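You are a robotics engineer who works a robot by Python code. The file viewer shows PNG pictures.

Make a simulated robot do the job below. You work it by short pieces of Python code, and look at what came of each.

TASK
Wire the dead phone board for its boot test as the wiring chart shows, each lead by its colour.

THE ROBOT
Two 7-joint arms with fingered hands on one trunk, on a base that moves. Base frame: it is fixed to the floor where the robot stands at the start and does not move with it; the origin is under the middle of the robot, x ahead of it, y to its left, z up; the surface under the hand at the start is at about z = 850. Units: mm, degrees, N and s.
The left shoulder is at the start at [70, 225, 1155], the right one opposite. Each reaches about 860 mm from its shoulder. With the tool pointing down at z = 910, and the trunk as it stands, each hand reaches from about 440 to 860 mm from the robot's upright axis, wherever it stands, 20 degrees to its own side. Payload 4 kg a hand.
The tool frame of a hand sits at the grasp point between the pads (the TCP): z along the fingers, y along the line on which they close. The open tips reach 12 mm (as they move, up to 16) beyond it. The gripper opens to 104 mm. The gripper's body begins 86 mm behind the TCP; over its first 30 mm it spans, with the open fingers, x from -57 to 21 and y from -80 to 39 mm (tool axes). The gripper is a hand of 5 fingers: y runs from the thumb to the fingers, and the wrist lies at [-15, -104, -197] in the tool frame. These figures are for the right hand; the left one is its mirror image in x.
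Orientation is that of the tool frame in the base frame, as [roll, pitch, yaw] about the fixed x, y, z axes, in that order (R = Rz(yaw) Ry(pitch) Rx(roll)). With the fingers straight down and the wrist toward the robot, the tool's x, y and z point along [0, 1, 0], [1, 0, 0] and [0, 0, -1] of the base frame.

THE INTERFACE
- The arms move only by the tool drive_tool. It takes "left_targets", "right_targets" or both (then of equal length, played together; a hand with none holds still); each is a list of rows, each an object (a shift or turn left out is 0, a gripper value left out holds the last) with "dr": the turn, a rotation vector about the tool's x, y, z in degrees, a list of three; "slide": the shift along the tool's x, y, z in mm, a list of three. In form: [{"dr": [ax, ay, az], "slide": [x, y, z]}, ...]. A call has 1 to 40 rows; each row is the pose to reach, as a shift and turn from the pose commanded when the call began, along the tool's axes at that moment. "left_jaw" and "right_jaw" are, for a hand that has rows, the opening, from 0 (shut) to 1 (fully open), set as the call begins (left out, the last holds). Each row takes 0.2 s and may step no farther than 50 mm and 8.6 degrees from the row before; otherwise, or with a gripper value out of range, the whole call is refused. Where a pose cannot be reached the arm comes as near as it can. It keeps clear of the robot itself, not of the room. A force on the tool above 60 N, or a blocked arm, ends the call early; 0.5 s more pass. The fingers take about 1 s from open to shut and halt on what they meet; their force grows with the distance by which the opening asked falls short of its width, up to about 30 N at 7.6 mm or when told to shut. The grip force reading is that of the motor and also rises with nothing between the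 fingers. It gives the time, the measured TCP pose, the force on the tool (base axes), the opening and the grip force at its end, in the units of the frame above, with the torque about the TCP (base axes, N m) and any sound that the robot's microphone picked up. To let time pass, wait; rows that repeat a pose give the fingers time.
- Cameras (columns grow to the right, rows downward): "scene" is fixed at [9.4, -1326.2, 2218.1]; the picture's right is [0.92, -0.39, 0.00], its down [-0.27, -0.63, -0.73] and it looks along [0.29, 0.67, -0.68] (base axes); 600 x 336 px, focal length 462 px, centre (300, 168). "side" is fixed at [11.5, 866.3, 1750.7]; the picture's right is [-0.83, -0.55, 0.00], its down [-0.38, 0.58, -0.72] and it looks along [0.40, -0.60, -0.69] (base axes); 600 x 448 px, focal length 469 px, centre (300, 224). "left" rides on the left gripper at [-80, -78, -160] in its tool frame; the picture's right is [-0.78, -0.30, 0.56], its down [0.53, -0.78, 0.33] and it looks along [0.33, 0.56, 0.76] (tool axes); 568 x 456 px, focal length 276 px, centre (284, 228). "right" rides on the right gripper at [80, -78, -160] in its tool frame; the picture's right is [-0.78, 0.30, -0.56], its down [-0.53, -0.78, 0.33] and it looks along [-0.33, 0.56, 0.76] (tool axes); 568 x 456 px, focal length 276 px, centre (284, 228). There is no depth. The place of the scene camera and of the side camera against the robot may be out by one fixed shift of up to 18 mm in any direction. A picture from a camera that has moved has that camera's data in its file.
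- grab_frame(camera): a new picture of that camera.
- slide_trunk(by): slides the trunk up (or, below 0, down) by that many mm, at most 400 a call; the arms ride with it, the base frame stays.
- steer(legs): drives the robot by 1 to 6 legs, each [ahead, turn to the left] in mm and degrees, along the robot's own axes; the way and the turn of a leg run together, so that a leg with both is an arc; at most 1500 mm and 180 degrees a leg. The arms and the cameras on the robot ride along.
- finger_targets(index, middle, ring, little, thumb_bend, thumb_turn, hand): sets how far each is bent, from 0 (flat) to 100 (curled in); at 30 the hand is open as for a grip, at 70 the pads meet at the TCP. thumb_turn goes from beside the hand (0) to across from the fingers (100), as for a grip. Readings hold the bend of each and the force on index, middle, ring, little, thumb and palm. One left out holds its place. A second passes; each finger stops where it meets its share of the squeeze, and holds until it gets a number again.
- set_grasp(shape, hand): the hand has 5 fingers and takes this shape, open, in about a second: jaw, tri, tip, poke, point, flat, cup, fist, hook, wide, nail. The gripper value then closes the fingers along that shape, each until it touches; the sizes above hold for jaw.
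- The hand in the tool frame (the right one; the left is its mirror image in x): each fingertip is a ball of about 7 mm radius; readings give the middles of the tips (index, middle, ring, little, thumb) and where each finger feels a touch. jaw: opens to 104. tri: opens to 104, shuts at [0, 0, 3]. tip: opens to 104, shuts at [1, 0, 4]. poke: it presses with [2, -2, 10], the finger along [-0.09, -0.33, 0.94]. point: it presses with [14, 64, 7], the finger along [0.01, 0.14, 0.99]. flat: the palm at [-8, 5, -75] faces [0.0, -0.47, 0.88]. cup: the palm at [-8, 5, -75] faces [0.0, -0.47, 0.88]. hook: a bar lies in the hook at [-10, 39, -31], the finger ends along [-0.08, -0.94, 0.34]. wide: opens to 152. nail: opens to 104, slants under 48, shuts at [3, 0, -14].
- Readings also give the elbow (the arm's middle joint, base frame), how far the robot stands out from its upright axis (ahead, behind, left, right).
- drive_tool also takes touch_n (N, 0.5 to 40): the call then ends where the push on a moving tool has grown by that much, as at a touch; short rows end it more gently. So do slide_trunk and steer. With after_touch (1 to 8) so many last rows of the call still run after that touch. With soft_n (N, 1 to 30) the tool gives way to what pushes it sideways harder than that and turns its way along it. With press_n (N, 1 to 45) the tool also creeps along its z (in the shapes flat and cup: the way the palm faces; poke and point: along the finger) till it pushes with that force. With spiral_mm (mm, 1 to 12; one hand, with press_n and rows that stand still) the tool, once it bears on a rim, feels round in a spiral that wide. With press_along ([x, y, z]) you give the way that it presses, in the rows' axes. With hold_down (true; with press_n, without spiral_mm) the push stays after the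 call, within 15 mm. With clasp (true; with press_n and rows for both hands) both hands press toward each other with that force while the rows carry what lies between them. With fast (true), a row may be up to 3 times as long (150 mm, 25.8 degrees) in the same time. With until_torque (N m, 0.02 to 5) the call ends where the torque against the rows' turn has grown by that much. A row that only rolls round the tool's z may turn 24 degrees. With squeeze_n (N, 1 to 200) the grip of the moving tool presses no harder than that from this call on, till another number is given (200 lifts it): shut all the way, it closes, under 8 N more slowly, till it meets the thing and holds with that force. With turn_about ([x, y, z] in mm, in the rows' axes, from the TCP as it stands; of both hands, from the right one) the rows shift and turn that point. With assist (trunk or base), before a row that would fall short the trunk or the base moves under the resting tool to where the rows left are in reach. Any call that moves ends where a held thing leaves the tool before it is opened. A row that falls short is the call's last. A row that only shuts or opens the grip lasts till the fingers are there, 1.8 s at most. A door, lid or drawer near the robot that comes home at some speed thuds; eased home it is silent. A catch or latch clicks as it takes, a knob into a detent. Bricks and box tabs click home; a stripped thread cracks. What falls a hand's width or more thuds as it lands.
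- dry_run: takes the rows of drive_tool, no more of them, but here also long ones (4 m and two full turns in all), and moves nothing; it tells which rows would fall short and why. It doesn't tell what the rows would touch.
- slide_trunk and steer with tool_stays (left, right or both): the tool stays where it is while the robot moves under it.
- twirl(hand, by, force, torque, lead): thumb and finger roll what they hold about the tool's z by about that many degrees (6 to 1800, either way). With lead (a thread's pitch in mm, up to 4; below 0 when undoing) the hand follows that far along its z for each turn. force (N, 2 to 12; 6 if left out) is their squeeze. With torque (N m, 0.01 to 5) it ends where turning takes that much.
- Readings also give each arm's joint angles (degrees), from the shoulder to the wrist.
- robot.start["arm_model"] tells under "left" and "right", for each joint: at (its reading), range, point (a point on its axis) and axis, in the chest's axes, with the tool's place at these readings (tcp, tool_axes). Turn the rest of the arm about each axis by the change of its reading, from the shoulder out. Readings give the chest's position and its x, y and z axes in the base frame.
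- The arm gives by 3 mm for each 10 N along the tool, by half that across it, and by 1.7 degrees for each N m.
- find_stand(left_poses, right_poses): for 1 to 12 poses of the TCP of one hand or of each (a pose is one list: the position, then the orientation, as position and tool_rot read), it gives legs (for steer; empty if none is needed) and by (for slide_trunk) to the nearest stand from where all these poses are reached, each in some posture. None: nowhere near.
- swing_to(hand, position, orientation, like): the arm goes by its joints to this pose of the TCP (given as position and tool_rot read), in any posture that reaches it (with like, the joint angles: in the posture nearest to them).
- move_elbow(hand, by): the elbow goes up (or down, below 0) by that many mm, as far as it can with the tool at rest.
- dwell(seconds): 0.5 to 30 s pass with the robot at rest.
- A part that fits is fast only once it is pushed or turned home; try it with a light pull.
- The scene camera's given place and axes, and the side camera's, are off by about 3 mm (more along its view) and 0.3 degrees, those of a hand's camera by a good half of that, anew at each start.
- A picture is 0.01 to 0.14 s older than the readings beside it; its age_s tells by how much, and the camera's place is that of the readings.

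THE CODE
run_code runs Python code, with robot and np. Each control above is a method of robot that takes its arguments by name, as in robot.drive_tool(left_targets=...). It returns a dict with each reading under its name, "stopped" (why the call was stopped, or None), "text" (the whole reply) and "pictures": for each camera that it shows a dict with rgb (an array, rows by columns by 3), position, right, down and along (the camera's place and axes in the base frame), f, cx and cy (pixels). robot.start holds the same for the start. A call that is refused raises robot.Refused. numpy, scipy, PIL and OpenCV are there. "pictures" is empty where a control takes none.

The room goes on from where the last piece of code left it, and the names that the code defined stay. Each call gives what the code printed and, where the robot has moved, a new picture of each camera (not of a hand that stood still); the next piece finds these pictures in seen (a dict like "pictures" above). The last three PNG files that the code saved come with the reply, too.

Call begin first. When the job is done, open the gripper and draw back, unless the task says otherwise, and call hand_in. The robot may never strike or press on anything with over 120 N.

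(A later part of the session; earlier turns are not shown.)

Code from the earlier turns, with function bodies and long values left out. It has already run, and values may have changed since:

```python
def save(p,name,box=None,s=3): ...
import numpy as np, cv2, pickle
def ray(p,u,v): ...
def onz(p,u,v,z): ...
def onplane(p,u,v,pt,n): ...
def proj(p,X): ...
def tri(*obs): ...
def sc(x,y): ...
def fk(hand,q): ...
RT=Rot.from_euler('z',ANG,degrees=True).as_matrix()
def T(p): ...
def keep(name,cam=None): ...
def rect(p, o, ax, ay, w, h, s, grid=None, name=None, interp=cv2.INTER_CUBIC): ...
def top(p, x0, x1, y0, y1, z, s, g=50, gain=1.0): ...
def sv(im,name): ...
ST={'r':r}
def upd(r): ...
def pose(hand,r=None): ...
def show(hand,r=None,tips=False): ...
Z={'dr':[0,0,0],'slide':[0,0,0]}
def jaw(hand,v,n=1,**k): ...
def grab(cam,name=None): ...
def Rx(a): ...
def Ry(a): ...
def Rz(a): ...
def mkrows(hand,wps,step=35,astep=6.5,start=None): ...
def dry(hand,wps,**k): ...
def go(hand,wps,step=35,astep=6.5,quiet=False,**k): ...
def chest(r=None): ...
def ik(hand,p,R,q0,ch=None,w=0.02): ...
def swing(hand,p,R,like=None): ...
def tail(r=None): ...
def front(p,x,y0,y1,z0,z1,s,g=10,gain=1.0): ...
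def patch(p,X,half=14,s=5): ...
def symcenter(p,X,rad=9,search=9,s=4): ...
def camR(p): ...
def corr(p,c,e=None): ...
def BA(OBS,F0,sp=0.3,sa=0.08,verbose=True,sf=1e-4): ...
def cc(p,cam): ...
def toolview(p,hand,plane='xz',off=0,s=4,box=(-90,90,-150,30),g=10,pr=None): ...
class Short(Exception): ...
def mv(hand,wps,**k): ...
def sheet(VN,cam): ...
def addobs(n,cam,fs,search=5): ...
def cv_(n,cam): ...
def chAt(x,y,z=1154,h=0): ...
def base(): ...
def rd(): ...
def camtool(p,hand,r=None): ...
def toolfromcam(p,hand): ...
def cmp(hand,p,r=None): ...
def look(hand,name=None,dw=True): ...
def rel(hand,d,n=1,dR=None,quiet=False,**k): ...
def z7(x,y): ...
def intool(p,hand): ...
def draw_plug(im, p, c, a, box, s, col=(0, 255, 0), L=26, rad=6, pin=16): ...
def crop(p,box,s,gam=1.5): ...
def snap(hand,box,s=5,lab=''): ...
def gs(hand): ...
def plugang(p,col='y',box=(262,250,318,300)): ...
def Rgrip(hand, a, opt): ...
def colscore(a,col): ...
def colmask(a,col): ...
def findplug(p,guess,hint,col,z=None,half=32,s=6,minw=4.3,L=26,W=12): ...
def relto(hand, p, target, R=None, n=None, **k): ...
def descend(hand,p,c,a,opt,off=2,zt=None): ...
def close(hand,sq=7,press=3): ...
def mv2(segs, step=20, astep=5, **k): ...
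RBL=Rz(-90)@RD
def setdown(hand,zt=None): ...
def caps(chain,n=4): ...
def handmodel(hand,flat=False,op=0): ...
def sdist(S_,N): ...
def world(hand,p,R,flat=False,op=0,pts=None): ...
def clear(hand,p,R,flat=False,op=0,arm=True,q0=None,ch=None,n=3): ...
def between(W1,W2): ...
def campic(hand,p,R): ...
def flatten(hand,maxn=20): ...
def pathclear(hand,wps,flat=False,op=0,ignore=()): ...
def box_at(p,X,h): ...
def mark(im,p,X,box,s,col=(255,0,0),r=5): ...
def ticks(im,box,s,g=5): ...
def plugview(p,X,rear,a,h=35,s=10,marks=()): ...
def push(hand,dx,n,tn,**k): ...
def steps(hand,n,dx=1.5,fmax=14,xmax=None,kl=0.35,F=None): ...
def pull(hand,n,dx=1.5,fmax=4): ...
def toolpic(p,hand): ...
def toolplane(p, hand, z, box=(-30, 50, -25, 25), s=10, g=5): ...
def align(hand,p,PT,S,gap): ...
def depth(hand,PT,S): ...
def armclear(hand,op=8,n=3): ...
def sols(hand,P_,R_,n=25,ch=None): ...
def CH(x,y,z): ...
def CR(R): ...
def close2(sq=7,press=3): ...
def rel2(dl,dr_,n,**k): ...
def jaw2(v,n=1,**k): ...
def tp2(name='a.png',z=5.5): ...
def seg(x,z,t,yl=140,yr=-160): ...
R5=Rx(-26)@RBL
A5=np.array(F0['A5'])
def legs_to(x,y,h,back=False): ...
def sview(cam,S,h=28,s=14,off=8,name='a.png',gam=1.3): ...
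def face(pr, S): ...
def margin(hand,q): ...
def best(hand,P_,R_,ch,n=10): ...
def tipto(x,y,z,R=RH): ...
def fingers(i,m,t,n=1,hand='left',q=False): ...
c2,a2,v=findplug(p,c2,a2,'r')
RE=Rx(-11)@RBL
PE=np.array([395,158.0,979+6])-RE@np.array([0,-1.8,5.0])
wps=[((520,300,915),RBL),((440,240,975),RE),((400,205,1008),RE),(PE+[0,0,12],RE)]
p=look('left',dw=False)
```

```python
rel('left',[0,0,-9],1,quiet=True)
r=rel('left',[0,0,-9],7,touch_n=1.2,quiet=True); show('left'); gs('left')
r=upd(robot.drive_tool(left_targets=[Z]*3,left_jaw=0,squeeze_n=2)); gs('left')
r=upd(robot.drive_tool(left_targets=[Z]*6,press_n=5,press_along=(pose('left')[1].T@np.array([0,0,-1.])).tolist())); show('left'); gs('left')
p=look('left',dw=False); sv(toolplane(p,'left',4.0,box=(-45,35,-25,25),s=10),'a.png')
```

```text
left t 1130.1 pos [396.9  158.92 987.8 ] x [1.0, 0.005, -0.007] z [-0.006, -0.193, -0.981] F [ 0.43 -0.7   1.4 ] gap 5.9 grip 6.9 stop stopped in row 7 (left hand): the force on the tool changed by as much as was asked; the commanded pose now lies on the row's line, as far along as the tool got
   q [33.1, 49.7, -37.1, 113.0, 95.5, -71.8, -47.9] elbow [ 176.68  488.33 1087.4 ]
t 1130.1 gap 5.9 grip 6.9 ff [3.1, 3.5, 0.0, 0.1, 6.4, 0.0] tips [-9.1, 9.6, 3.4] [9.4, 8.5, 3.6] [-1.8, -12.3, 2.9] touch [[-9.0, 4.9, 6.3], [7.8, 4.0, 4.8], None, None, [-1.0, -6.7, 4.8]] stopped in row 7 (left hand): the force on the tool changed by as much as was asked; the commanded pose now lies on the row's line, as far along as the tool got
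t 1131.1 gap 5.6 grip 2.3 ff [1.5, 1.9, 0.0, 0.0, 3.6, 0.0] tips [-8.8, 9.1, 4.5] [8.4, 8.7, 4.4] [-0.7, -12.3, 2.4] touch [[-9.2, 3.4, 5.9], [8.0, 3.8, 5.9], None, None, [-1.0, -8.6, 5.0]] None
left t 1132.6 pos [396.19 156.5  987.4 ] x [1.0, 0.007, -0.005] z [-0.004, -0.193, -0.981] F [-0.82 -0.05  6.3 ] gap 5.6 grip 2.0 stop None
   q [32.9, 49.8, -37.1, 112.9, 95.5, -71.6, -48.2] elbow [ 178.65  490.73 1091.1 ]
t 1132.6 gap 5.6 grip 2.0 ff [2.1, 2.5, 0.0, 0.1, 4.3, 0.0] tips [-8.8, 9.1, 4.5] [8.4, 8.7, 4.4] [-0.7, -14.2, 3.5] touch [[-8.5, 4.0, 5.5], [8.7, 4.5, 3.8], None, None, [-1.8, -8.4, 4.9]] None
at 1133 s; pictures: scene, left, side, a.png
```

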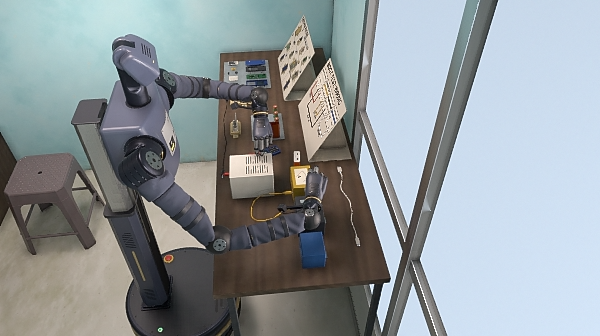

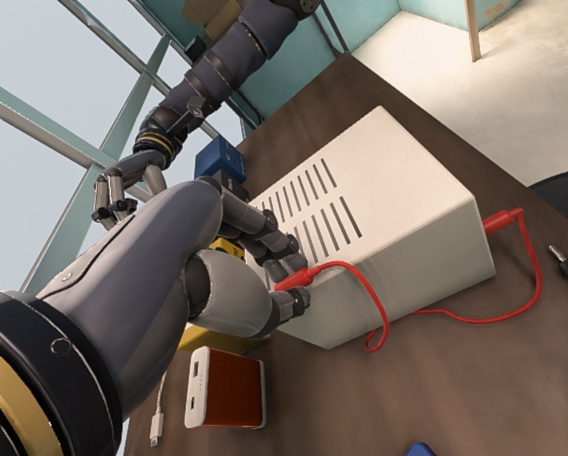

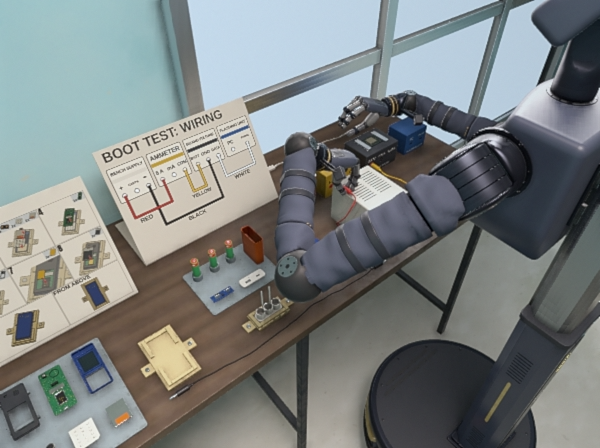

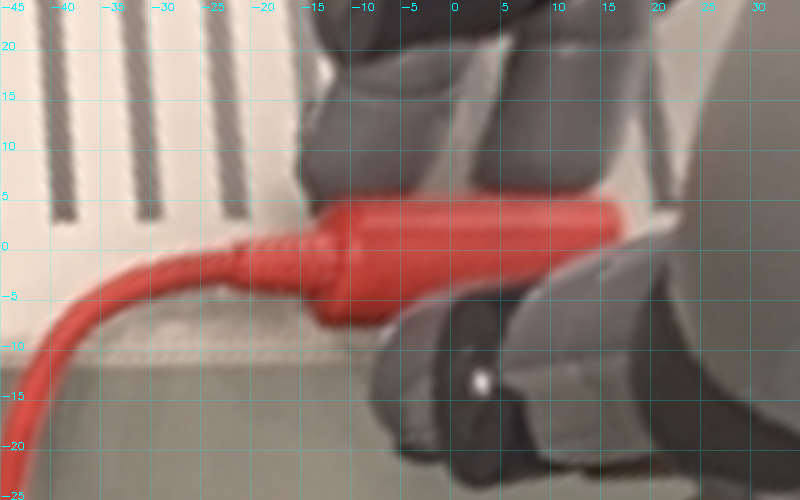

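```python
r=upd(robot.drive_tool(left_targets=[Z]*2,left_jaw=0.15,squeeze_n=8)); show('left'); gs('left')
r=upd(robot.drive_tool(left_targets=[Z]*5,press_n=2.5,press_along=(pose('left')[1].T@np.array([0,0,-1.])).tolist())); show('left'); gs('left')
r=upd(robot.drive_tool(left_targets=[Z]*5,left_jaw=0,squeeze_n=9)); show('left'); gs('left')
p=look('left',dw=False); sv(toolplane(p,'left',3.5,box=(-45,35,-25,25),s=10),'a.png')
```

```text
left t 1134.8 pos [396.38 156.55 987.9 ] x [1.0, 0.005, -0.009] z [-0.008, -0.191, -0.982] F [0.19 0.06 0.2 ] gap 13.5 grip 0.0 stop None
   q [33.1, 49.7, -37.0, 113.0, 95.5, -71.8, -48.0] elbow [ 175.46  489.21 1089.4 ]
t 1134.8 gap 13.5 grip 0.0 ff [0.0, 0.1, 0.0, 0.1, 0.2, 0.2] tips [-9.2, 14.3, 3.6] [8.2, 15.4, 3.1] [-0.6, -17.5, 3.7] touch None None
left t 1136.2 pos [395.76 157.2  984.2 ] x [1.0, 0.005, -0.007] z [-0.006, -0.191, -0.982] F [ 0.06 -0.19  2.5 ] gap 13.8 grip 0.0 stop None
   q [32.7, 49.7, -37.1, 112.9, 95.3, -71.5, -48.4] elbow [ 174.02  490.12 1087.7 ]
t 1136.2 gap 13.8 grip 0.0 ff [0.0, 2.6, 0.0, 0.0, 0.1, 0.0] tips [-9.2, 14.3, 3.6] [8.2, 15.4, 3.1] [-0.6, -17.5, 3.7] touch [None, [12.1, 13.5, 11.1], None, None, None] None
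left t 1137.8 pos [395.88 157.13 984.6 ] x [1.0, 0.005, -0.007] z [-0.006, -0.193, -0.981] F [-0.63  0.01  3.4 ] gap 5.0 grip 9.0 stop None
   q [32.7, 49.7, -37.1, 112.9, 95.4, -71.5, -48.4] elbow [ 174.02  490.12 1087.7 ]
t 1137.8 gap 5.0 grip 9.0 ff [6.7, 6.3, 0.0, 0.0, 10.1, 0.0] tips [-8.7, 9.8, 3.7] [8.5, 11.8, 4.1] [-0.3, -10.0, 3.1] touch [[-7.9, 5.9, 6.1], [9.8, 7.8, 5.6], None, None, [-1.8, -6.1, 4.8]] None
at 1138 s; pictures: scene, side, a.png
```

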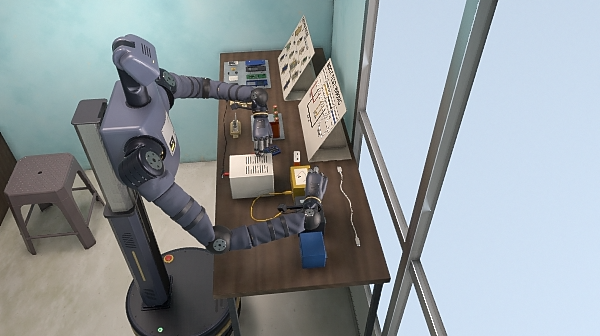

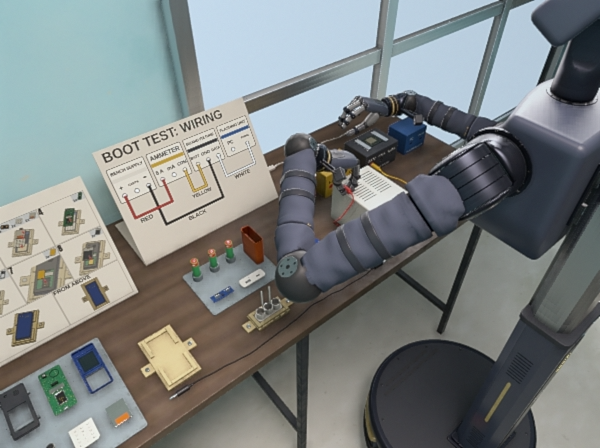

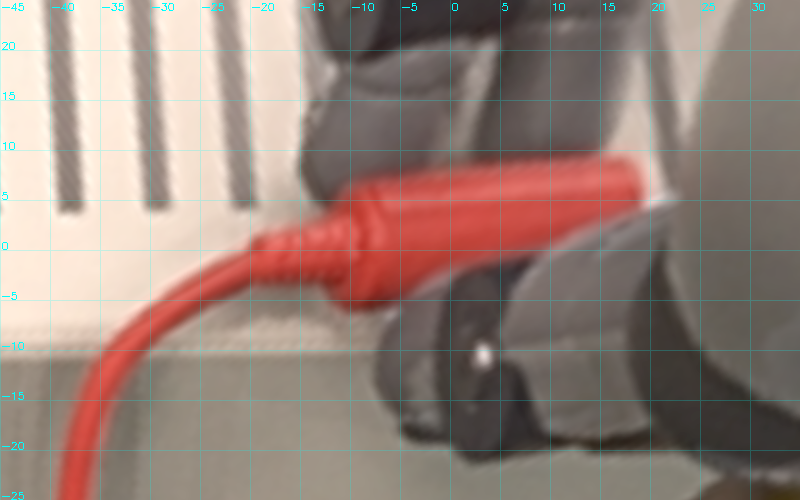

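```python
rel('left',[0,0,5],1,quiet=True); gs('left')
def touchavg(hand,n=4):
    T_=[];F_=[]
    for i in range(n):
        r=upd(robot.drive_tool(**{hand+'_targets':[{'slide':[0,0,0.3*(-1)**i]}]})); t=r.get(hand+'_touch') or [None]*5
        if all(t[j] is not None for j in (0,1,4)): T_.append([t[j] for j in (0,1,4)]); F_.append([r[hand+'_fingertips'][j] for j in (0,1,4)])
    if T_: print('touch',np.round(np.mean(T_,0),1).tolist(),'tips',np.round(np.mean(F_,0),1).tolist(),r[hand+'_finger forces'])
    else: gs(hand)
touchavg('left')
p=look('left',dw=False); sv(toolplane(p,'left',3.5,box=(-45,35,-25,25),s=10),'a.png')
```

```text
t 1138.4 gap 4.4 grip 9.3 ff [5.2, 4.6, 0.1, 0.0, 9.7, 0.0] tips [-8.7, 9.8, 3.7] [8.5, 11.8, 4.1] [-0.3, -10.0, 3.1] touch [[-8.6, 5.4, 4.4], [9.2, 7.5, 4.0], None, None, [-1.1, -6.4, 4.6]] None
touch [[-8.1, 5.2, 3.9], [8.6, 6.9, 3.7], [-1.0, -6.0, 4.2]] tips [[-8.7, 9.8, 3.7], [8.5, 11.8, 4.1], [-0.3, -10.0, 3.1]] [5.1, 4.5, 0.1, 0.0, 9.8, 0.1]
at 1140 s; pictures: scene, side, a.png
```

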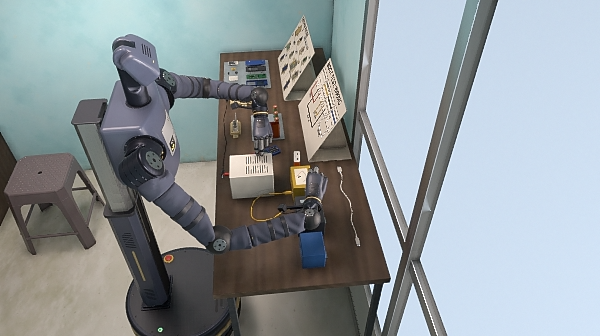

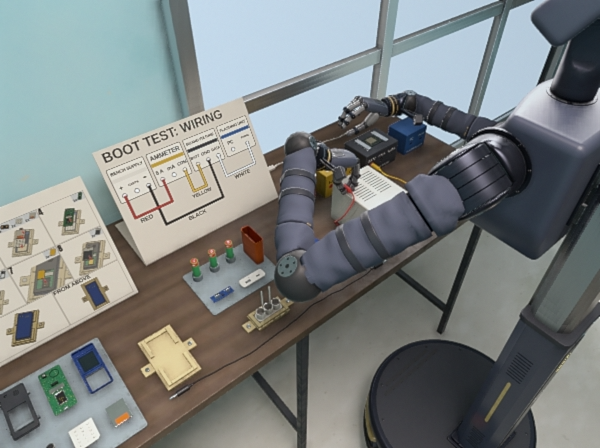

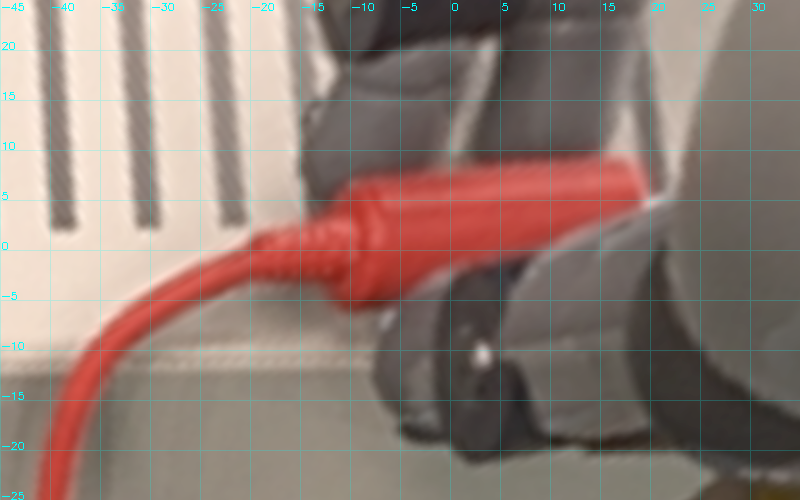

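```python
for i in range(10):
    r=upd(robot.finger_targets(ring=0,little=0,hand='left')); b=r['left_bend'][2:4]; print(b,r['left_finger forces'],r['left_grip_force'])
    if r['stopped'] or max(b)<8: break
gs('left'); print(r['left_fingertips'])
p=look('left',dw=False); sv(toolplane(p,'left',3.5,box=(-45,35,-25,25),s=10),'a.png')
```

```text
[95.0, 98.0] [4.8, 4.1, 0.1, 0.1, 9.0, 0.0] 9.3
[88.0, 92.0] [4.7, 4.4, 0.1, 0.1, 9.1, 0.1] 9.2
[81.0, 86.0] [4.5, 4.5, 0.1, 0.1, 9.1, 0.1] 9.4
[75.0, 81.0] [4.2, 4.3, 0.1, 0.0, 8.5, 0.1] 8.5
[65.0, 73.0] [4.8, 4.4, 0.0, 0.0, 9.2, 0.0] 9.3
[48.0, 64.0] [5.1, 4.6, 0.1, 0.0, 9.4, 0.1] 9.6
[35.0, 53.0] [4.8, 4.3, 0.0, 0.0, 9.0, 0.0] 9.6
[22.0, 42.0] [4.5, 4.2, 0.0, 0.0, 8.8, 0.0] 9.1
[19.0, 31.0] [4.5, 4.2, 0.0, 0.1, 8.8, 0.0] 9.3
[16.0, 16.0] [4.5, 4.2, 0.0, 0.0, 8.9, 0.0] 9.1
t 1151.9 gap 8.0 grip 9.1 ff [4.5, 4.2, 0.0, 0.0, 8.9, 0.0] tips [-8.7, 9.8, 3.7] [7.9, 11.1, 4.0] [-1.8, -11.5, 3.2] touch [[-9.3, 5.2, 3.9], [9.3, 5.1, 3.9], None, None, [-0.7, -6.8, 3.5]] None
[[-8.7, 9.8, 3.7], [7.9, 11.1, 4.0], [30.7, 78.7, -13.8], [50.9, 68.3, -30.6], [-1.8, -11.5, 3.2]]
at 1152 s; pictures: scene, left, side, a.png
```

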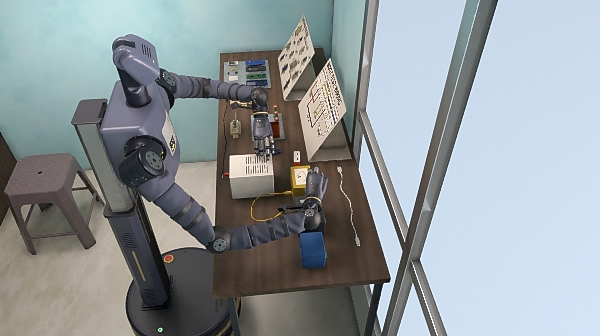

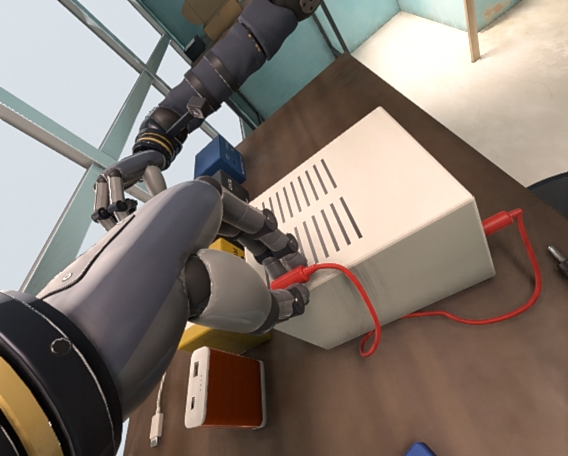

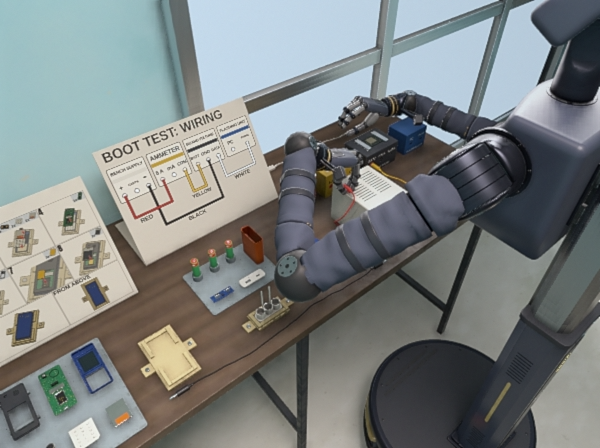

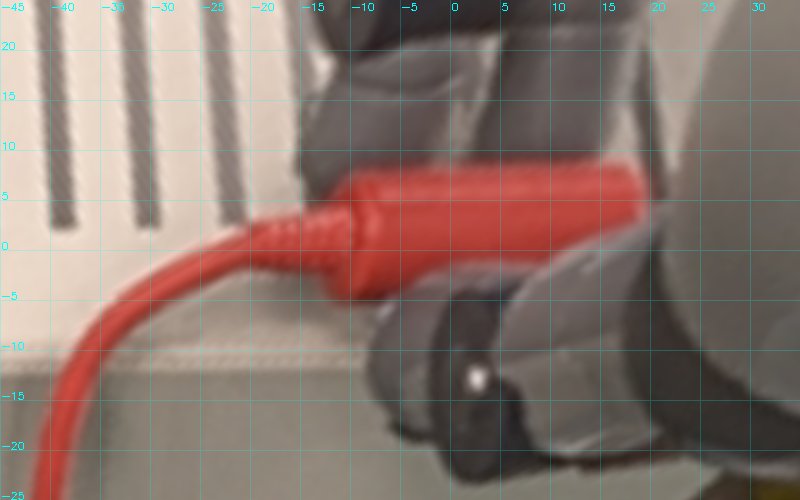

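```python
R5b=R5@Rz(-2.5); PT5=np.array([34.5,1.2,3.0]); P5=A5-R5b@PT5; print(P5)
wps=[((400,185,1005),Rx(-16)@RBL),((440,235,985),R5b),((464,238,930),R5b),((474,172,908),R5b),(P5+[-4,25,3],R5b),(P5+[-4,0,0],R5b)]
print(pathclear('left',wps,flat=True,ignore=('table',)))
mv('left',wps[:3],step=22,astep=6); print(ST['r']['left_bend']); gs('left')
mv('left',wps[3:],step=18); gs('left'); print(depth('left',PT5,A5))
p=look('left',dw=False); sv(toolplane(p,'left',3.5,box=(-45,35,-25,25),s=10),'b.png'); print(p['tool'][0])
im=sview('right',A5,h=32,s=13,off=14)
```

```text
[482.4  100.22 891.96]
[(2.1, 'middle', 'supply'), (21.7, 'index', 'supply'), (37.5, 'little', 'bank'), (9.9, 'index', 'supply'), (5.3, 'ring', 'ammeter'), (2.4, 'ring', 'ammeter')]
left t 1154.3 pos [464.24 237.6  930.  ] x [0.999, 0.04, -0.016] z [0.003, -0.432, -0.902] F [-0.3   0.64  0.  ] gap 7.9 grip 9.0 stop None
   q [27.8, 45.5, -28.2, 82.4, 112.5, -77.5, -80.4] elbow [ 172.06  474.22 1064.  ]
   err [ 0.24 -0.4  -0.  ] [ 0.39 -0.18  0.05]
[67.0, 67.0, 16.0, 15.0, 68.0, 100.0]
t 1154.3 gap 7.9 grip 9.0 ff [4.6, 4.2, 0.0, 0.0, 8.9, 0.0] tips [-8.7, 9.8, 3.7] [7.9, 11.1, 4.0] [-1.8, -11.5, 3.2] touch [[-8.9, 5.0, 4.1], [7.3, 6.1, 2.6], None, None, [-1.3, -6.3, 3.8]] None
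left t 1156.6 pos [479.27 100.57 892.4 ] x [0.999, 0.038, -0.017] z [0.001, -0.439, -0.899] F [ 0.57 -0.14  0.  ] gap 7.9 grip 8.6 stop None
   q [30.8, 31.3, -37.5, 82.1, 101.2, -66.3, -73.7] elbow [ 202.52  407.04 1029.3 ]
   err [0.87 0.36 0.44] [-0.02 -0.1  -0.05]
t 1156.6 gap 7.9 grip 8.6 ff [4.8, 4.1, 0.0, 0.0, 8.8, 0.0] tips [-8.7, 9.8, 3.7] [7.9, 11.1, 4.0] [-1.8, -11.5, 3.2] touch [[-7.9, 5.0, 5.1], [8.6, 5.9, 2.8], None, None, [-0.8, -5.8, 3.2]] None
[-3.12  0.33  0.5 ]
[479.49  99.92 893.33]
S [ 91.56 283.6 ] dX [1.19 0.4 ] dY [ 0.12 -0.52] dZ [ 0.64 -0.93]
at 1157 s; pictures: scene, left, side, b.png, a.png
```

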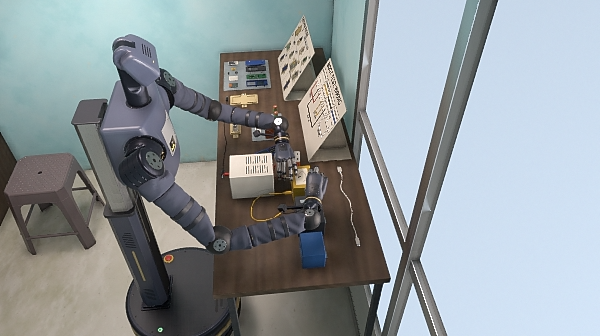

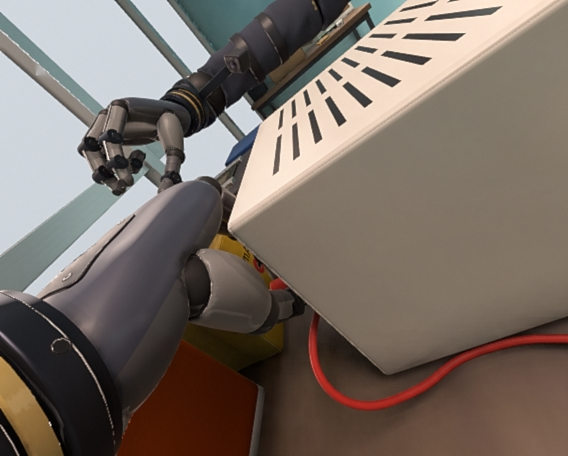

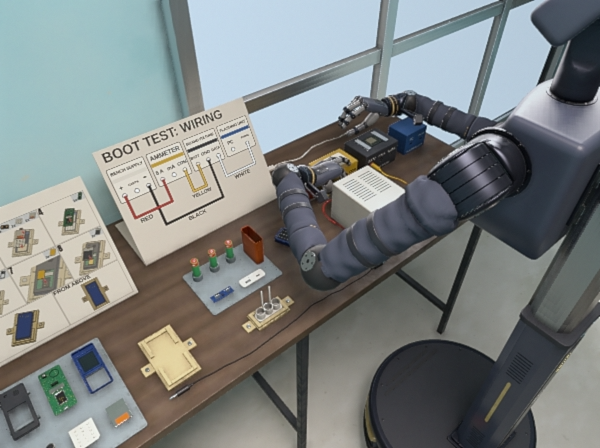

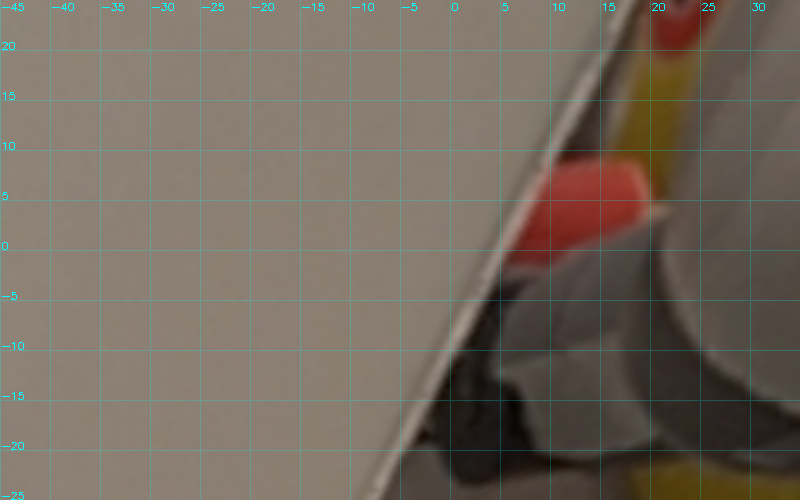

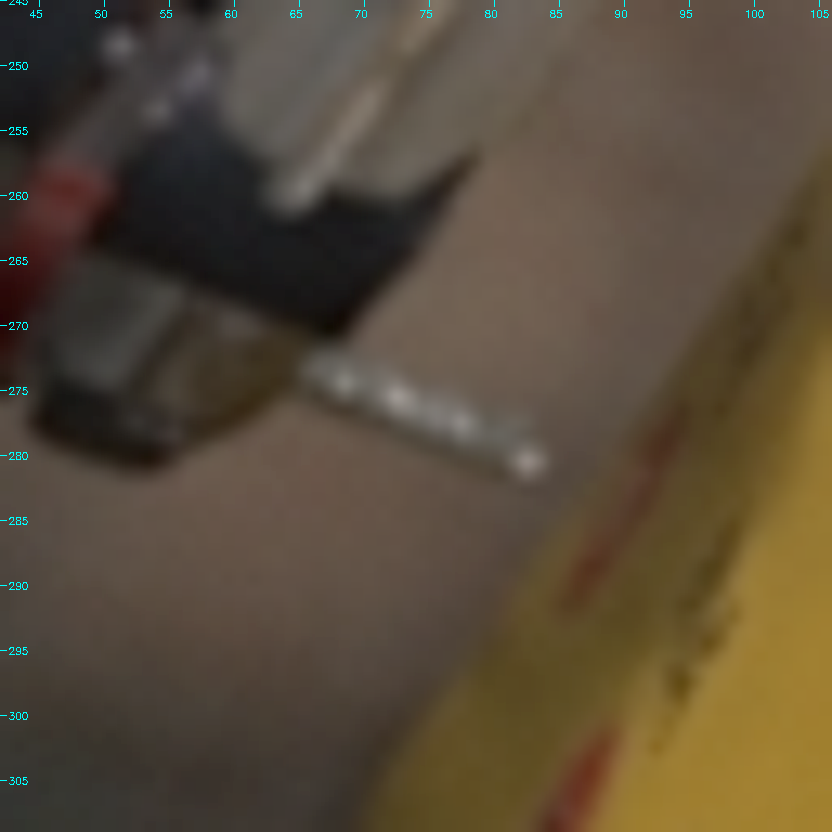

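```python
for i in range(4):
    r=upd(robot.finger_targets(ring=0,little=0,hand='left')); b=r['left_bend'][2:4]; print(b,r['left_finger forces'],r['left_fingertips'][2:4])
    if r['stopped'] or max(b)<3: break
P_,R_=pose('left'); print('ring tip',P_+R_@np.array(r['left_fingertips'][2]))
rel('left',R_@np.array([0,0,1.4])+[2,0,0],1,quiet=True)
im1=sview('right',A5,h=24,s=13,off=8,name=None)
r=push('left',11,11,3.0); print(depth('left',PT5,A5))
im2=sview('right',A5,h=24,s=13,off=8,name=None); sv(np.hstack([im1,im2]),'a.png')
```

```text
[13.0, 8.0] [4.9, 4.3, 0.1, 0.0, 9.0, 0.1] [[31.0, 83.0, -13.8], [51.7, 72.3, -33.2]]
[9.0, 8.0] [4.8, 4.3, 0.0, 0.0, 8.8, 0.0] [[32.1, 87.8, -16.9], [51.7, 72.3, -33.2]]
[5.0, 8.0] [4.7, 4.3, 0.1, 0.1, 8.9, 0.1] [[31.7, 92.8, -20.0], [51.7, 72.3, -33.2]]
[4.0, 8.0] [4.8, 4.2, 0.1, 0.0, 8.9, 0.1] [[33.4, 93.7, -21.1], [51.7, 72.3, -33.2]]
ring tip [516.41  27.15 951.75]
S [ 91.63 283.66] dX [1.19 0.4 ] dY [ 0.12 -0.52] dZ [ 0.64 -0.93]
moved [10.55  1.09  1.7 ] at [491.65 101.18 893.  ] F [-0.8  -0.46  0.2 ] | stop []
t 1163.8 gap 7.9 grip 9.3 ff [4.8, 4.3, 0.0, 0.0, 9.0, 0.0] tips [-8.7, 9.8, 3.7] [7.9, 11.1, 4.0] [-1.8, -11.5, 3.2] touch [[-8.6, 5.3, 4.0], [7.7, 5.6, 3.0], None, None, [-1.1, -6.0, 3.2]] stopped in row 11 (left hand): the force on the tool changed by as much as was asked; the commanded pose now lies on the row's line, as far along as the tool got
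[9.26 0.93 1.11]
S [ 91.81 283.79] dX [1.19 0.4 ] dY [ 0.12 -0.52] dZ [ 0.64 -0.92]
at 1164 s; pictures: scene, left, side, a.png
```

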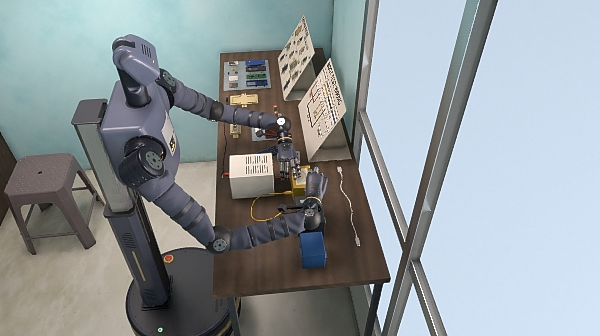

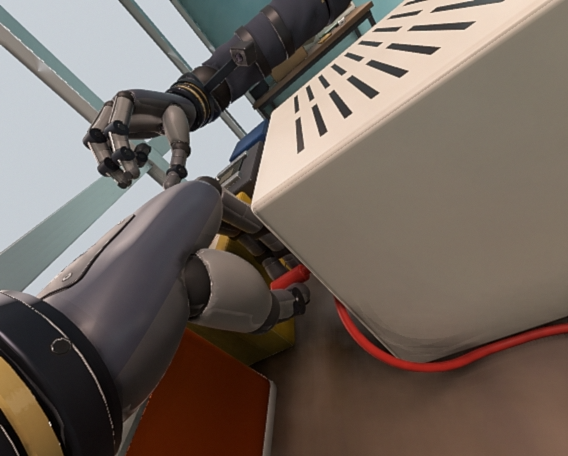

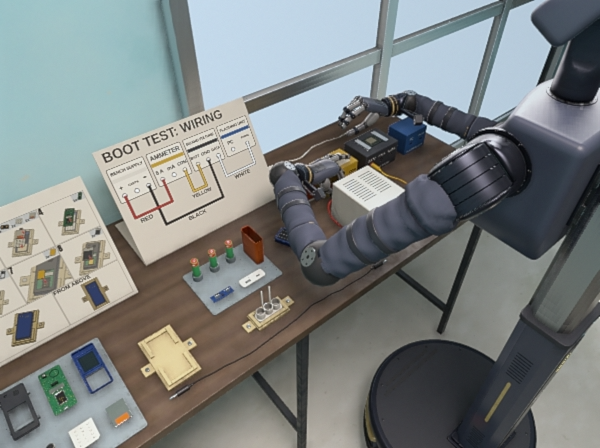

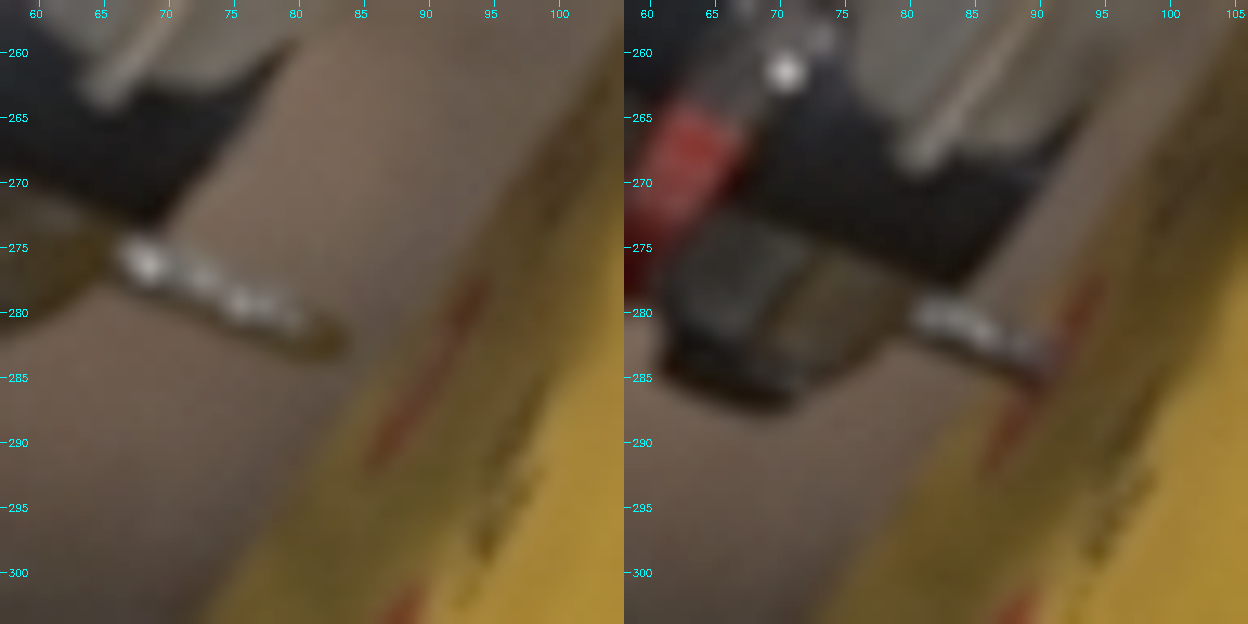

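```python
ims=[]
for k in range(4):
    steps('left',3,1.3,13,xmax=501,kl=0.15)
    ims.append(sview('right',A5,h=17,s=11,off=5,name=None)[:360,:360])
    F=RT.T@np.array(ST['r']['left_wrist_force'])
    if -F[0]>12.5 or pose('left')[0][0]>501 or ST['r']['stopped']: break
sv(np.hstack(ims),'a.png'); gs('left')
```

```text
0 [491.91 101.37 892.7 ] F [-2.76 -0.55  0.3 ] ff [5.0, 4.7, 8.8] tipx -8.7 7.9 -1.8 [] 
1 [492.1   99.75 892.  ] F [-4.97 -0.19 -0.3 ] ff [5.0, 4.3, 8.9] tipx -8.3 7.9 -2.4 [] 
2 [494.41 101.41 892.  ] F [-3.28 -0.92  1.5 ] ff [4.9, 4.7, 8.8] tipx -8.3 7.9 -2.4 [] 
S [ 91.69 283.72] dX [1.19 0.4 ] dY [ 0.12 -0.52] dZ [ 0.64 -0.92]
0 [495.01 101.18 892.5 ] F [-3.72 -0.84 -0.8 ] ff [5.0, 4.1, 9.1] tipx -8.3 7.9 -2.4 [] 
1 [495.39  99.62 892.5 ] F [-3.22  0.25  0.9 ] ff [5.0, 4.2, 8.9] tipx -9.0 7.9 -2.4 [] 
2 [496.35 100.55 893.6 ] F [-5.23 -0.37 -1.2 ] ff [4.9, 3.9, 9.2] tipx -9.0 7.9 -2.4 [] 
S [ 91.84 283.88] dX [1.19 0.4 ] dY [ 0.12 -0.52] dZ [ 0.64 -0.92]
0 [496.63 100.32 893.1 ] F [-5.   -0.09  0.1 ] ff [4.7, 4.1, 9.0] tipx -9.0 7.9 -2.4 [] 
1 [497.43  98.79 891.1 ] F [-7.15 -0.24  0.4 ] ff [4.6, 4.2, 8.9] tipx -9.0 7.9 -3.1 [] 
2 [497.8   98.59 891.  ] F [-8.08  0.73 -0.8 ] ff [4.5, 4.0, 9.1] tipx -9.0 7.9 -3.1 [] 
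S [ 92.26 284.36] dX [1.19 0.4 ] dY [ 0.12 -0.52] dZ [ 0.64 -0.92]
0 [499.63 100.11 890.5 ] F [-8.51 -0.24  0.4 ] ff [4.7, 4.3, 8.9] tipx -9.0 7.9 -4.1 [] 
1 [500.08 100.04 890.5 ] F [-10.45  -0.43   0.1 ] ff [4.5, 4.4, 9.1] tipx -9.0 7.9 -4.1 [] 
2 [500.71 100.34 891.9 ] F [-9.86  0.39 -0.7 ] ff [4.6, 5.5, 9.0] tipx -9.0 7.9 -5.3 [] 
S [ 92.12 285.11] dX [1.19 0.4 ] dY [ 0.12 -0.53] dZ [ 0.64 -0.92]
t 1169.3 gap 7.5 grip 9.4 ff [4.6, 5.5, 0.1, 0.0, 9.0, 0.0] tips [-9.0, 11.2, 5.0] [7.9, 11.1, 4.0] [-5.3, -11.1, 3.4] touch [[-9.1, 6.3, 4.2], [8.0, 5.7, 2.7], None, None, [-5.3, -6.6, 2.9]] None
at 1169 s; pictures: scene, left, side, a.png
```

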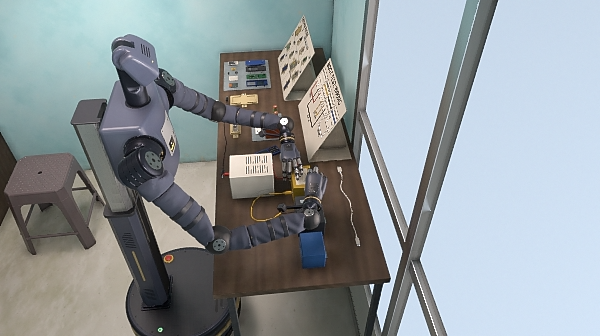

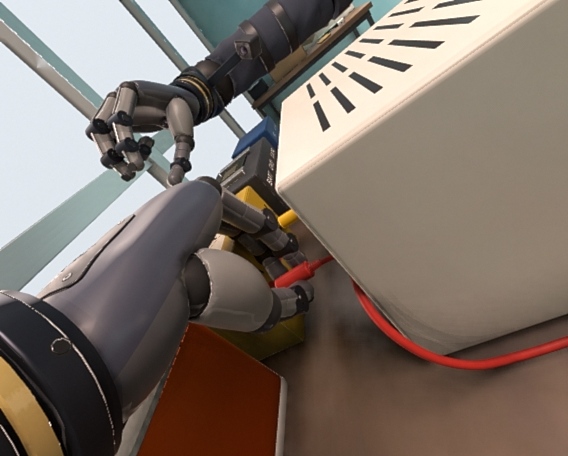

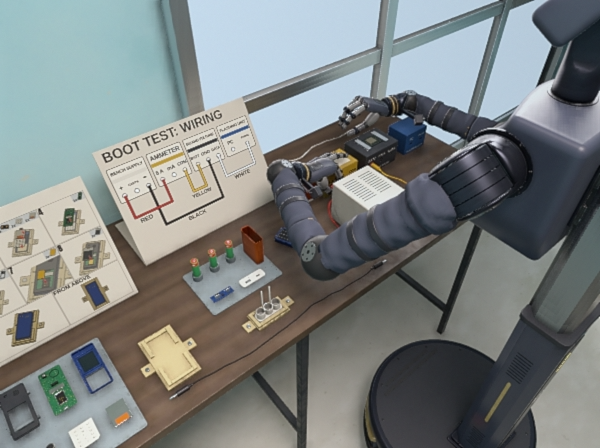

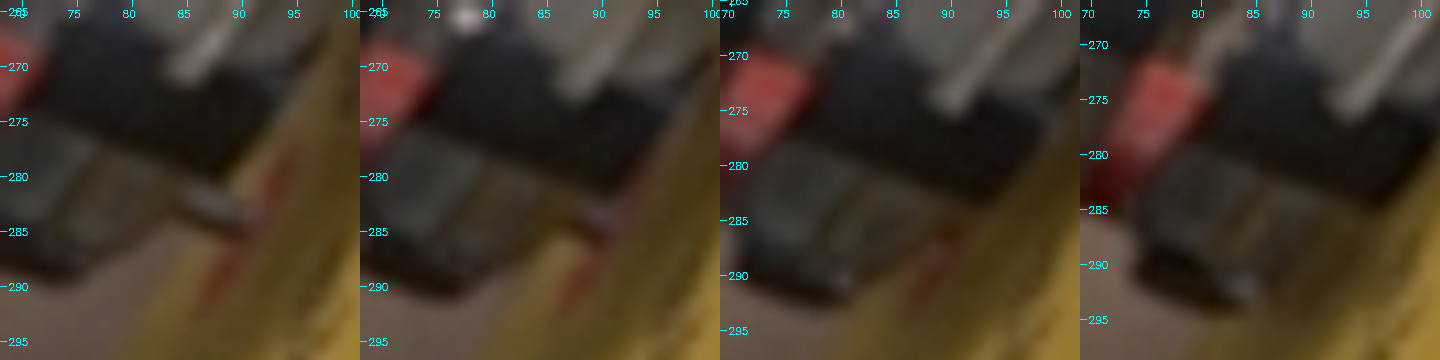

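```python
pull('left',5,1.5,-1.5); GRIP5=pose('left'); print(GRIP5[0])
p=look('left',dw=False); sv(toolplane(p,'left',3.5,box=(-45,35,-25,25),s=10),'b.png')
fingers(60,60,60,2)
P_,R_=pose('left'); rel('left',R_@np.array([-3,0,-22]),3,quiet=True)
im=sview('right',A5,h=32,s=13,off=14)
```

```text
0 [500.52 100.28 891.7 ] F [-10.33  -0.81  -0.2 ] tipx -9.0 7.9 -5.3 [] 
1 [500.43 100.25 891.7 ] F [-6.66 -0.82 -0.3 ] tipx -9.0 7.9 -3.6 [] 
2 [499.69  99.6  890.8 ] F [-5.26  1.08 -1.2 ] tipx -9.0 7.9 -3.6 [] 
3 [499.28  99.89 890.7 ] F [-2.71  0.62  1.1 ] tipx -9.0 7.9 -3.6 [] 
4 [498.15 100.17 890.5 ] F [-1.13  0.59 -0.5 ] tipx -9.0 7.9 -3.6 [] 
[498.15 100.17 890.5 ]
t 1174.1 gap 25.9 grip 2.1 ff [0.0, 4.0, 0.1, 0.1, 0.1, 0.0] tips [-6.5, 20.2, 3.7] [10.2, 20.6, 3.9] [0.9, -19.8, 3.0] touch [None, [17.4, 39.4, -17.5], None, None, None] None
[59.0, 60.0, 4.0, 8.0, 48.0, 100.0]
S [ 90.8  283.86] dX [1.2 0.4] dY [ 0.12 -0.53] dZ [ 0.64 -0.93]
at 1175 s; pictures: scene, left, side, b.png, a.png
```

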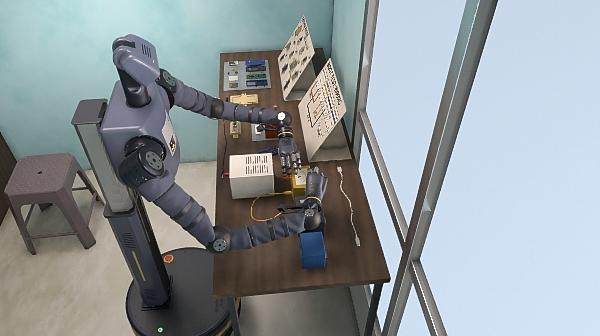

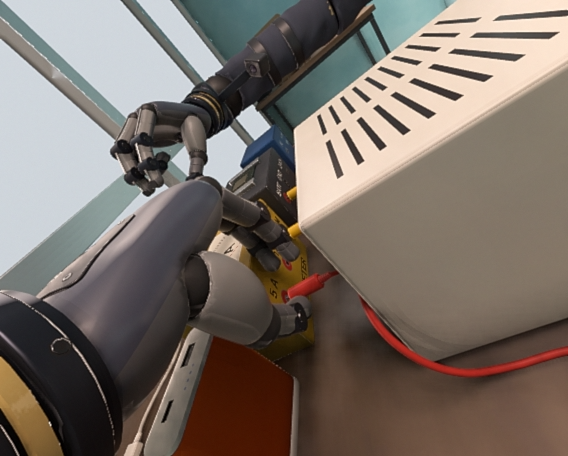

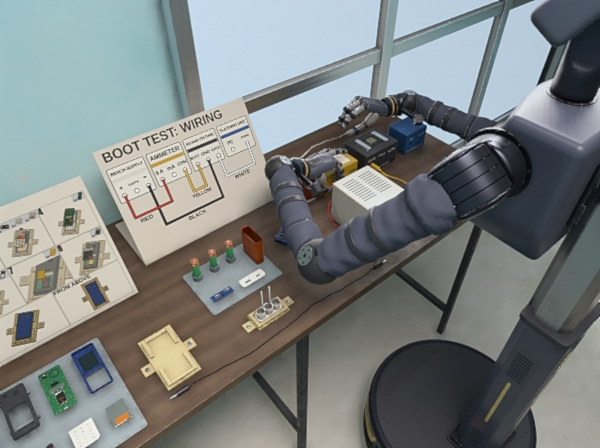

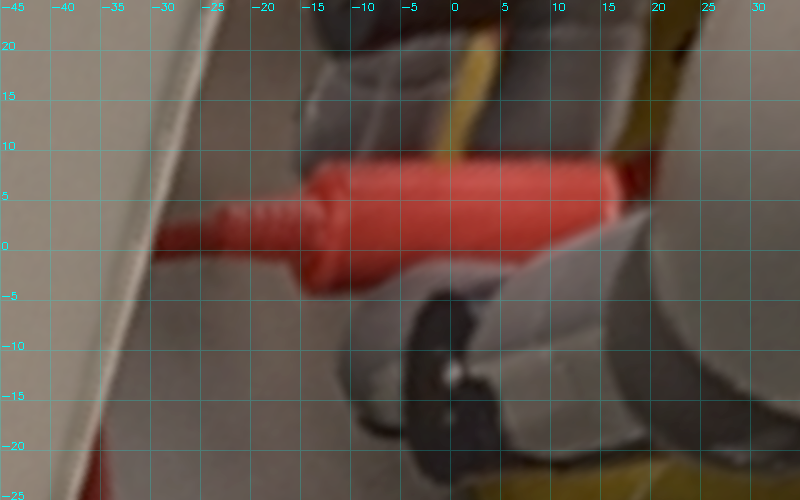

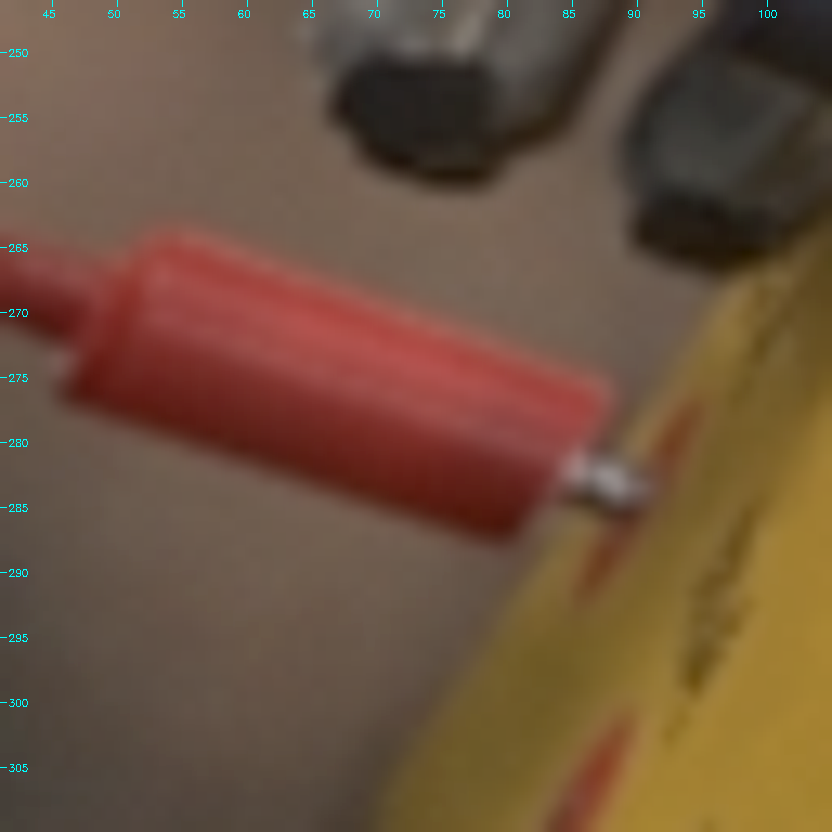

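```python
cen=A5+[-19.5,0,0]; tgt=cen-R5@np.array([5.2,-1.5,3.2]); print(tgt)
W,N=world('left',tgt+[6,0,0],R5,True); print(sdist(W,N)[:3])
mv('left',[(tgt+R5@np.array([0,0,-12]),R5),(tgt,R5)],step=8)
r=upd(robot.drive_tool(left_targets=[Z],squeeze_n=20))
p=look('left'); relto('left',p,tgt,R5)
p=look('left',dw=False); print(p['tool'][0]); sv(toolplane(p,'left',3.2,box=(-45,35,-25,25),s=10),'b.png')
im=sview('right',A5,h=36,s=12,off=20)
```

```text
[492.22  99.23 892.66]
[(1.1, 'middle', 'ammeter'), (7.4, 'wrist', 'bank'), (24.7, 'thumb', 'table')]
left t 1176.3 pos [491.56  98.12 889.7 ] x [1.0, -0.002, -0.003] z [-0.004, -0.443, -0.896] F [-0.39 -0.44 -0.6 ] gap 26.0 grip 0.1 stop None
   q [33.4, 28.6, -37.3, 76.6, 101.4, -69.5, -77.6] elbow [ 218.48  393.47 1026.9 ]
   err [-0.66 -1.11 -2.96] [-0.3  0.2 -0.1]
[491.8  100.39 893.34]
S [ 90.91 283.88] dX [1.2 0.4] dY [ 0.12 -0.53] dZ [ 0.64 -0.93]
at 1178 s; pictures: scene, left, side, b.png, a.png
```

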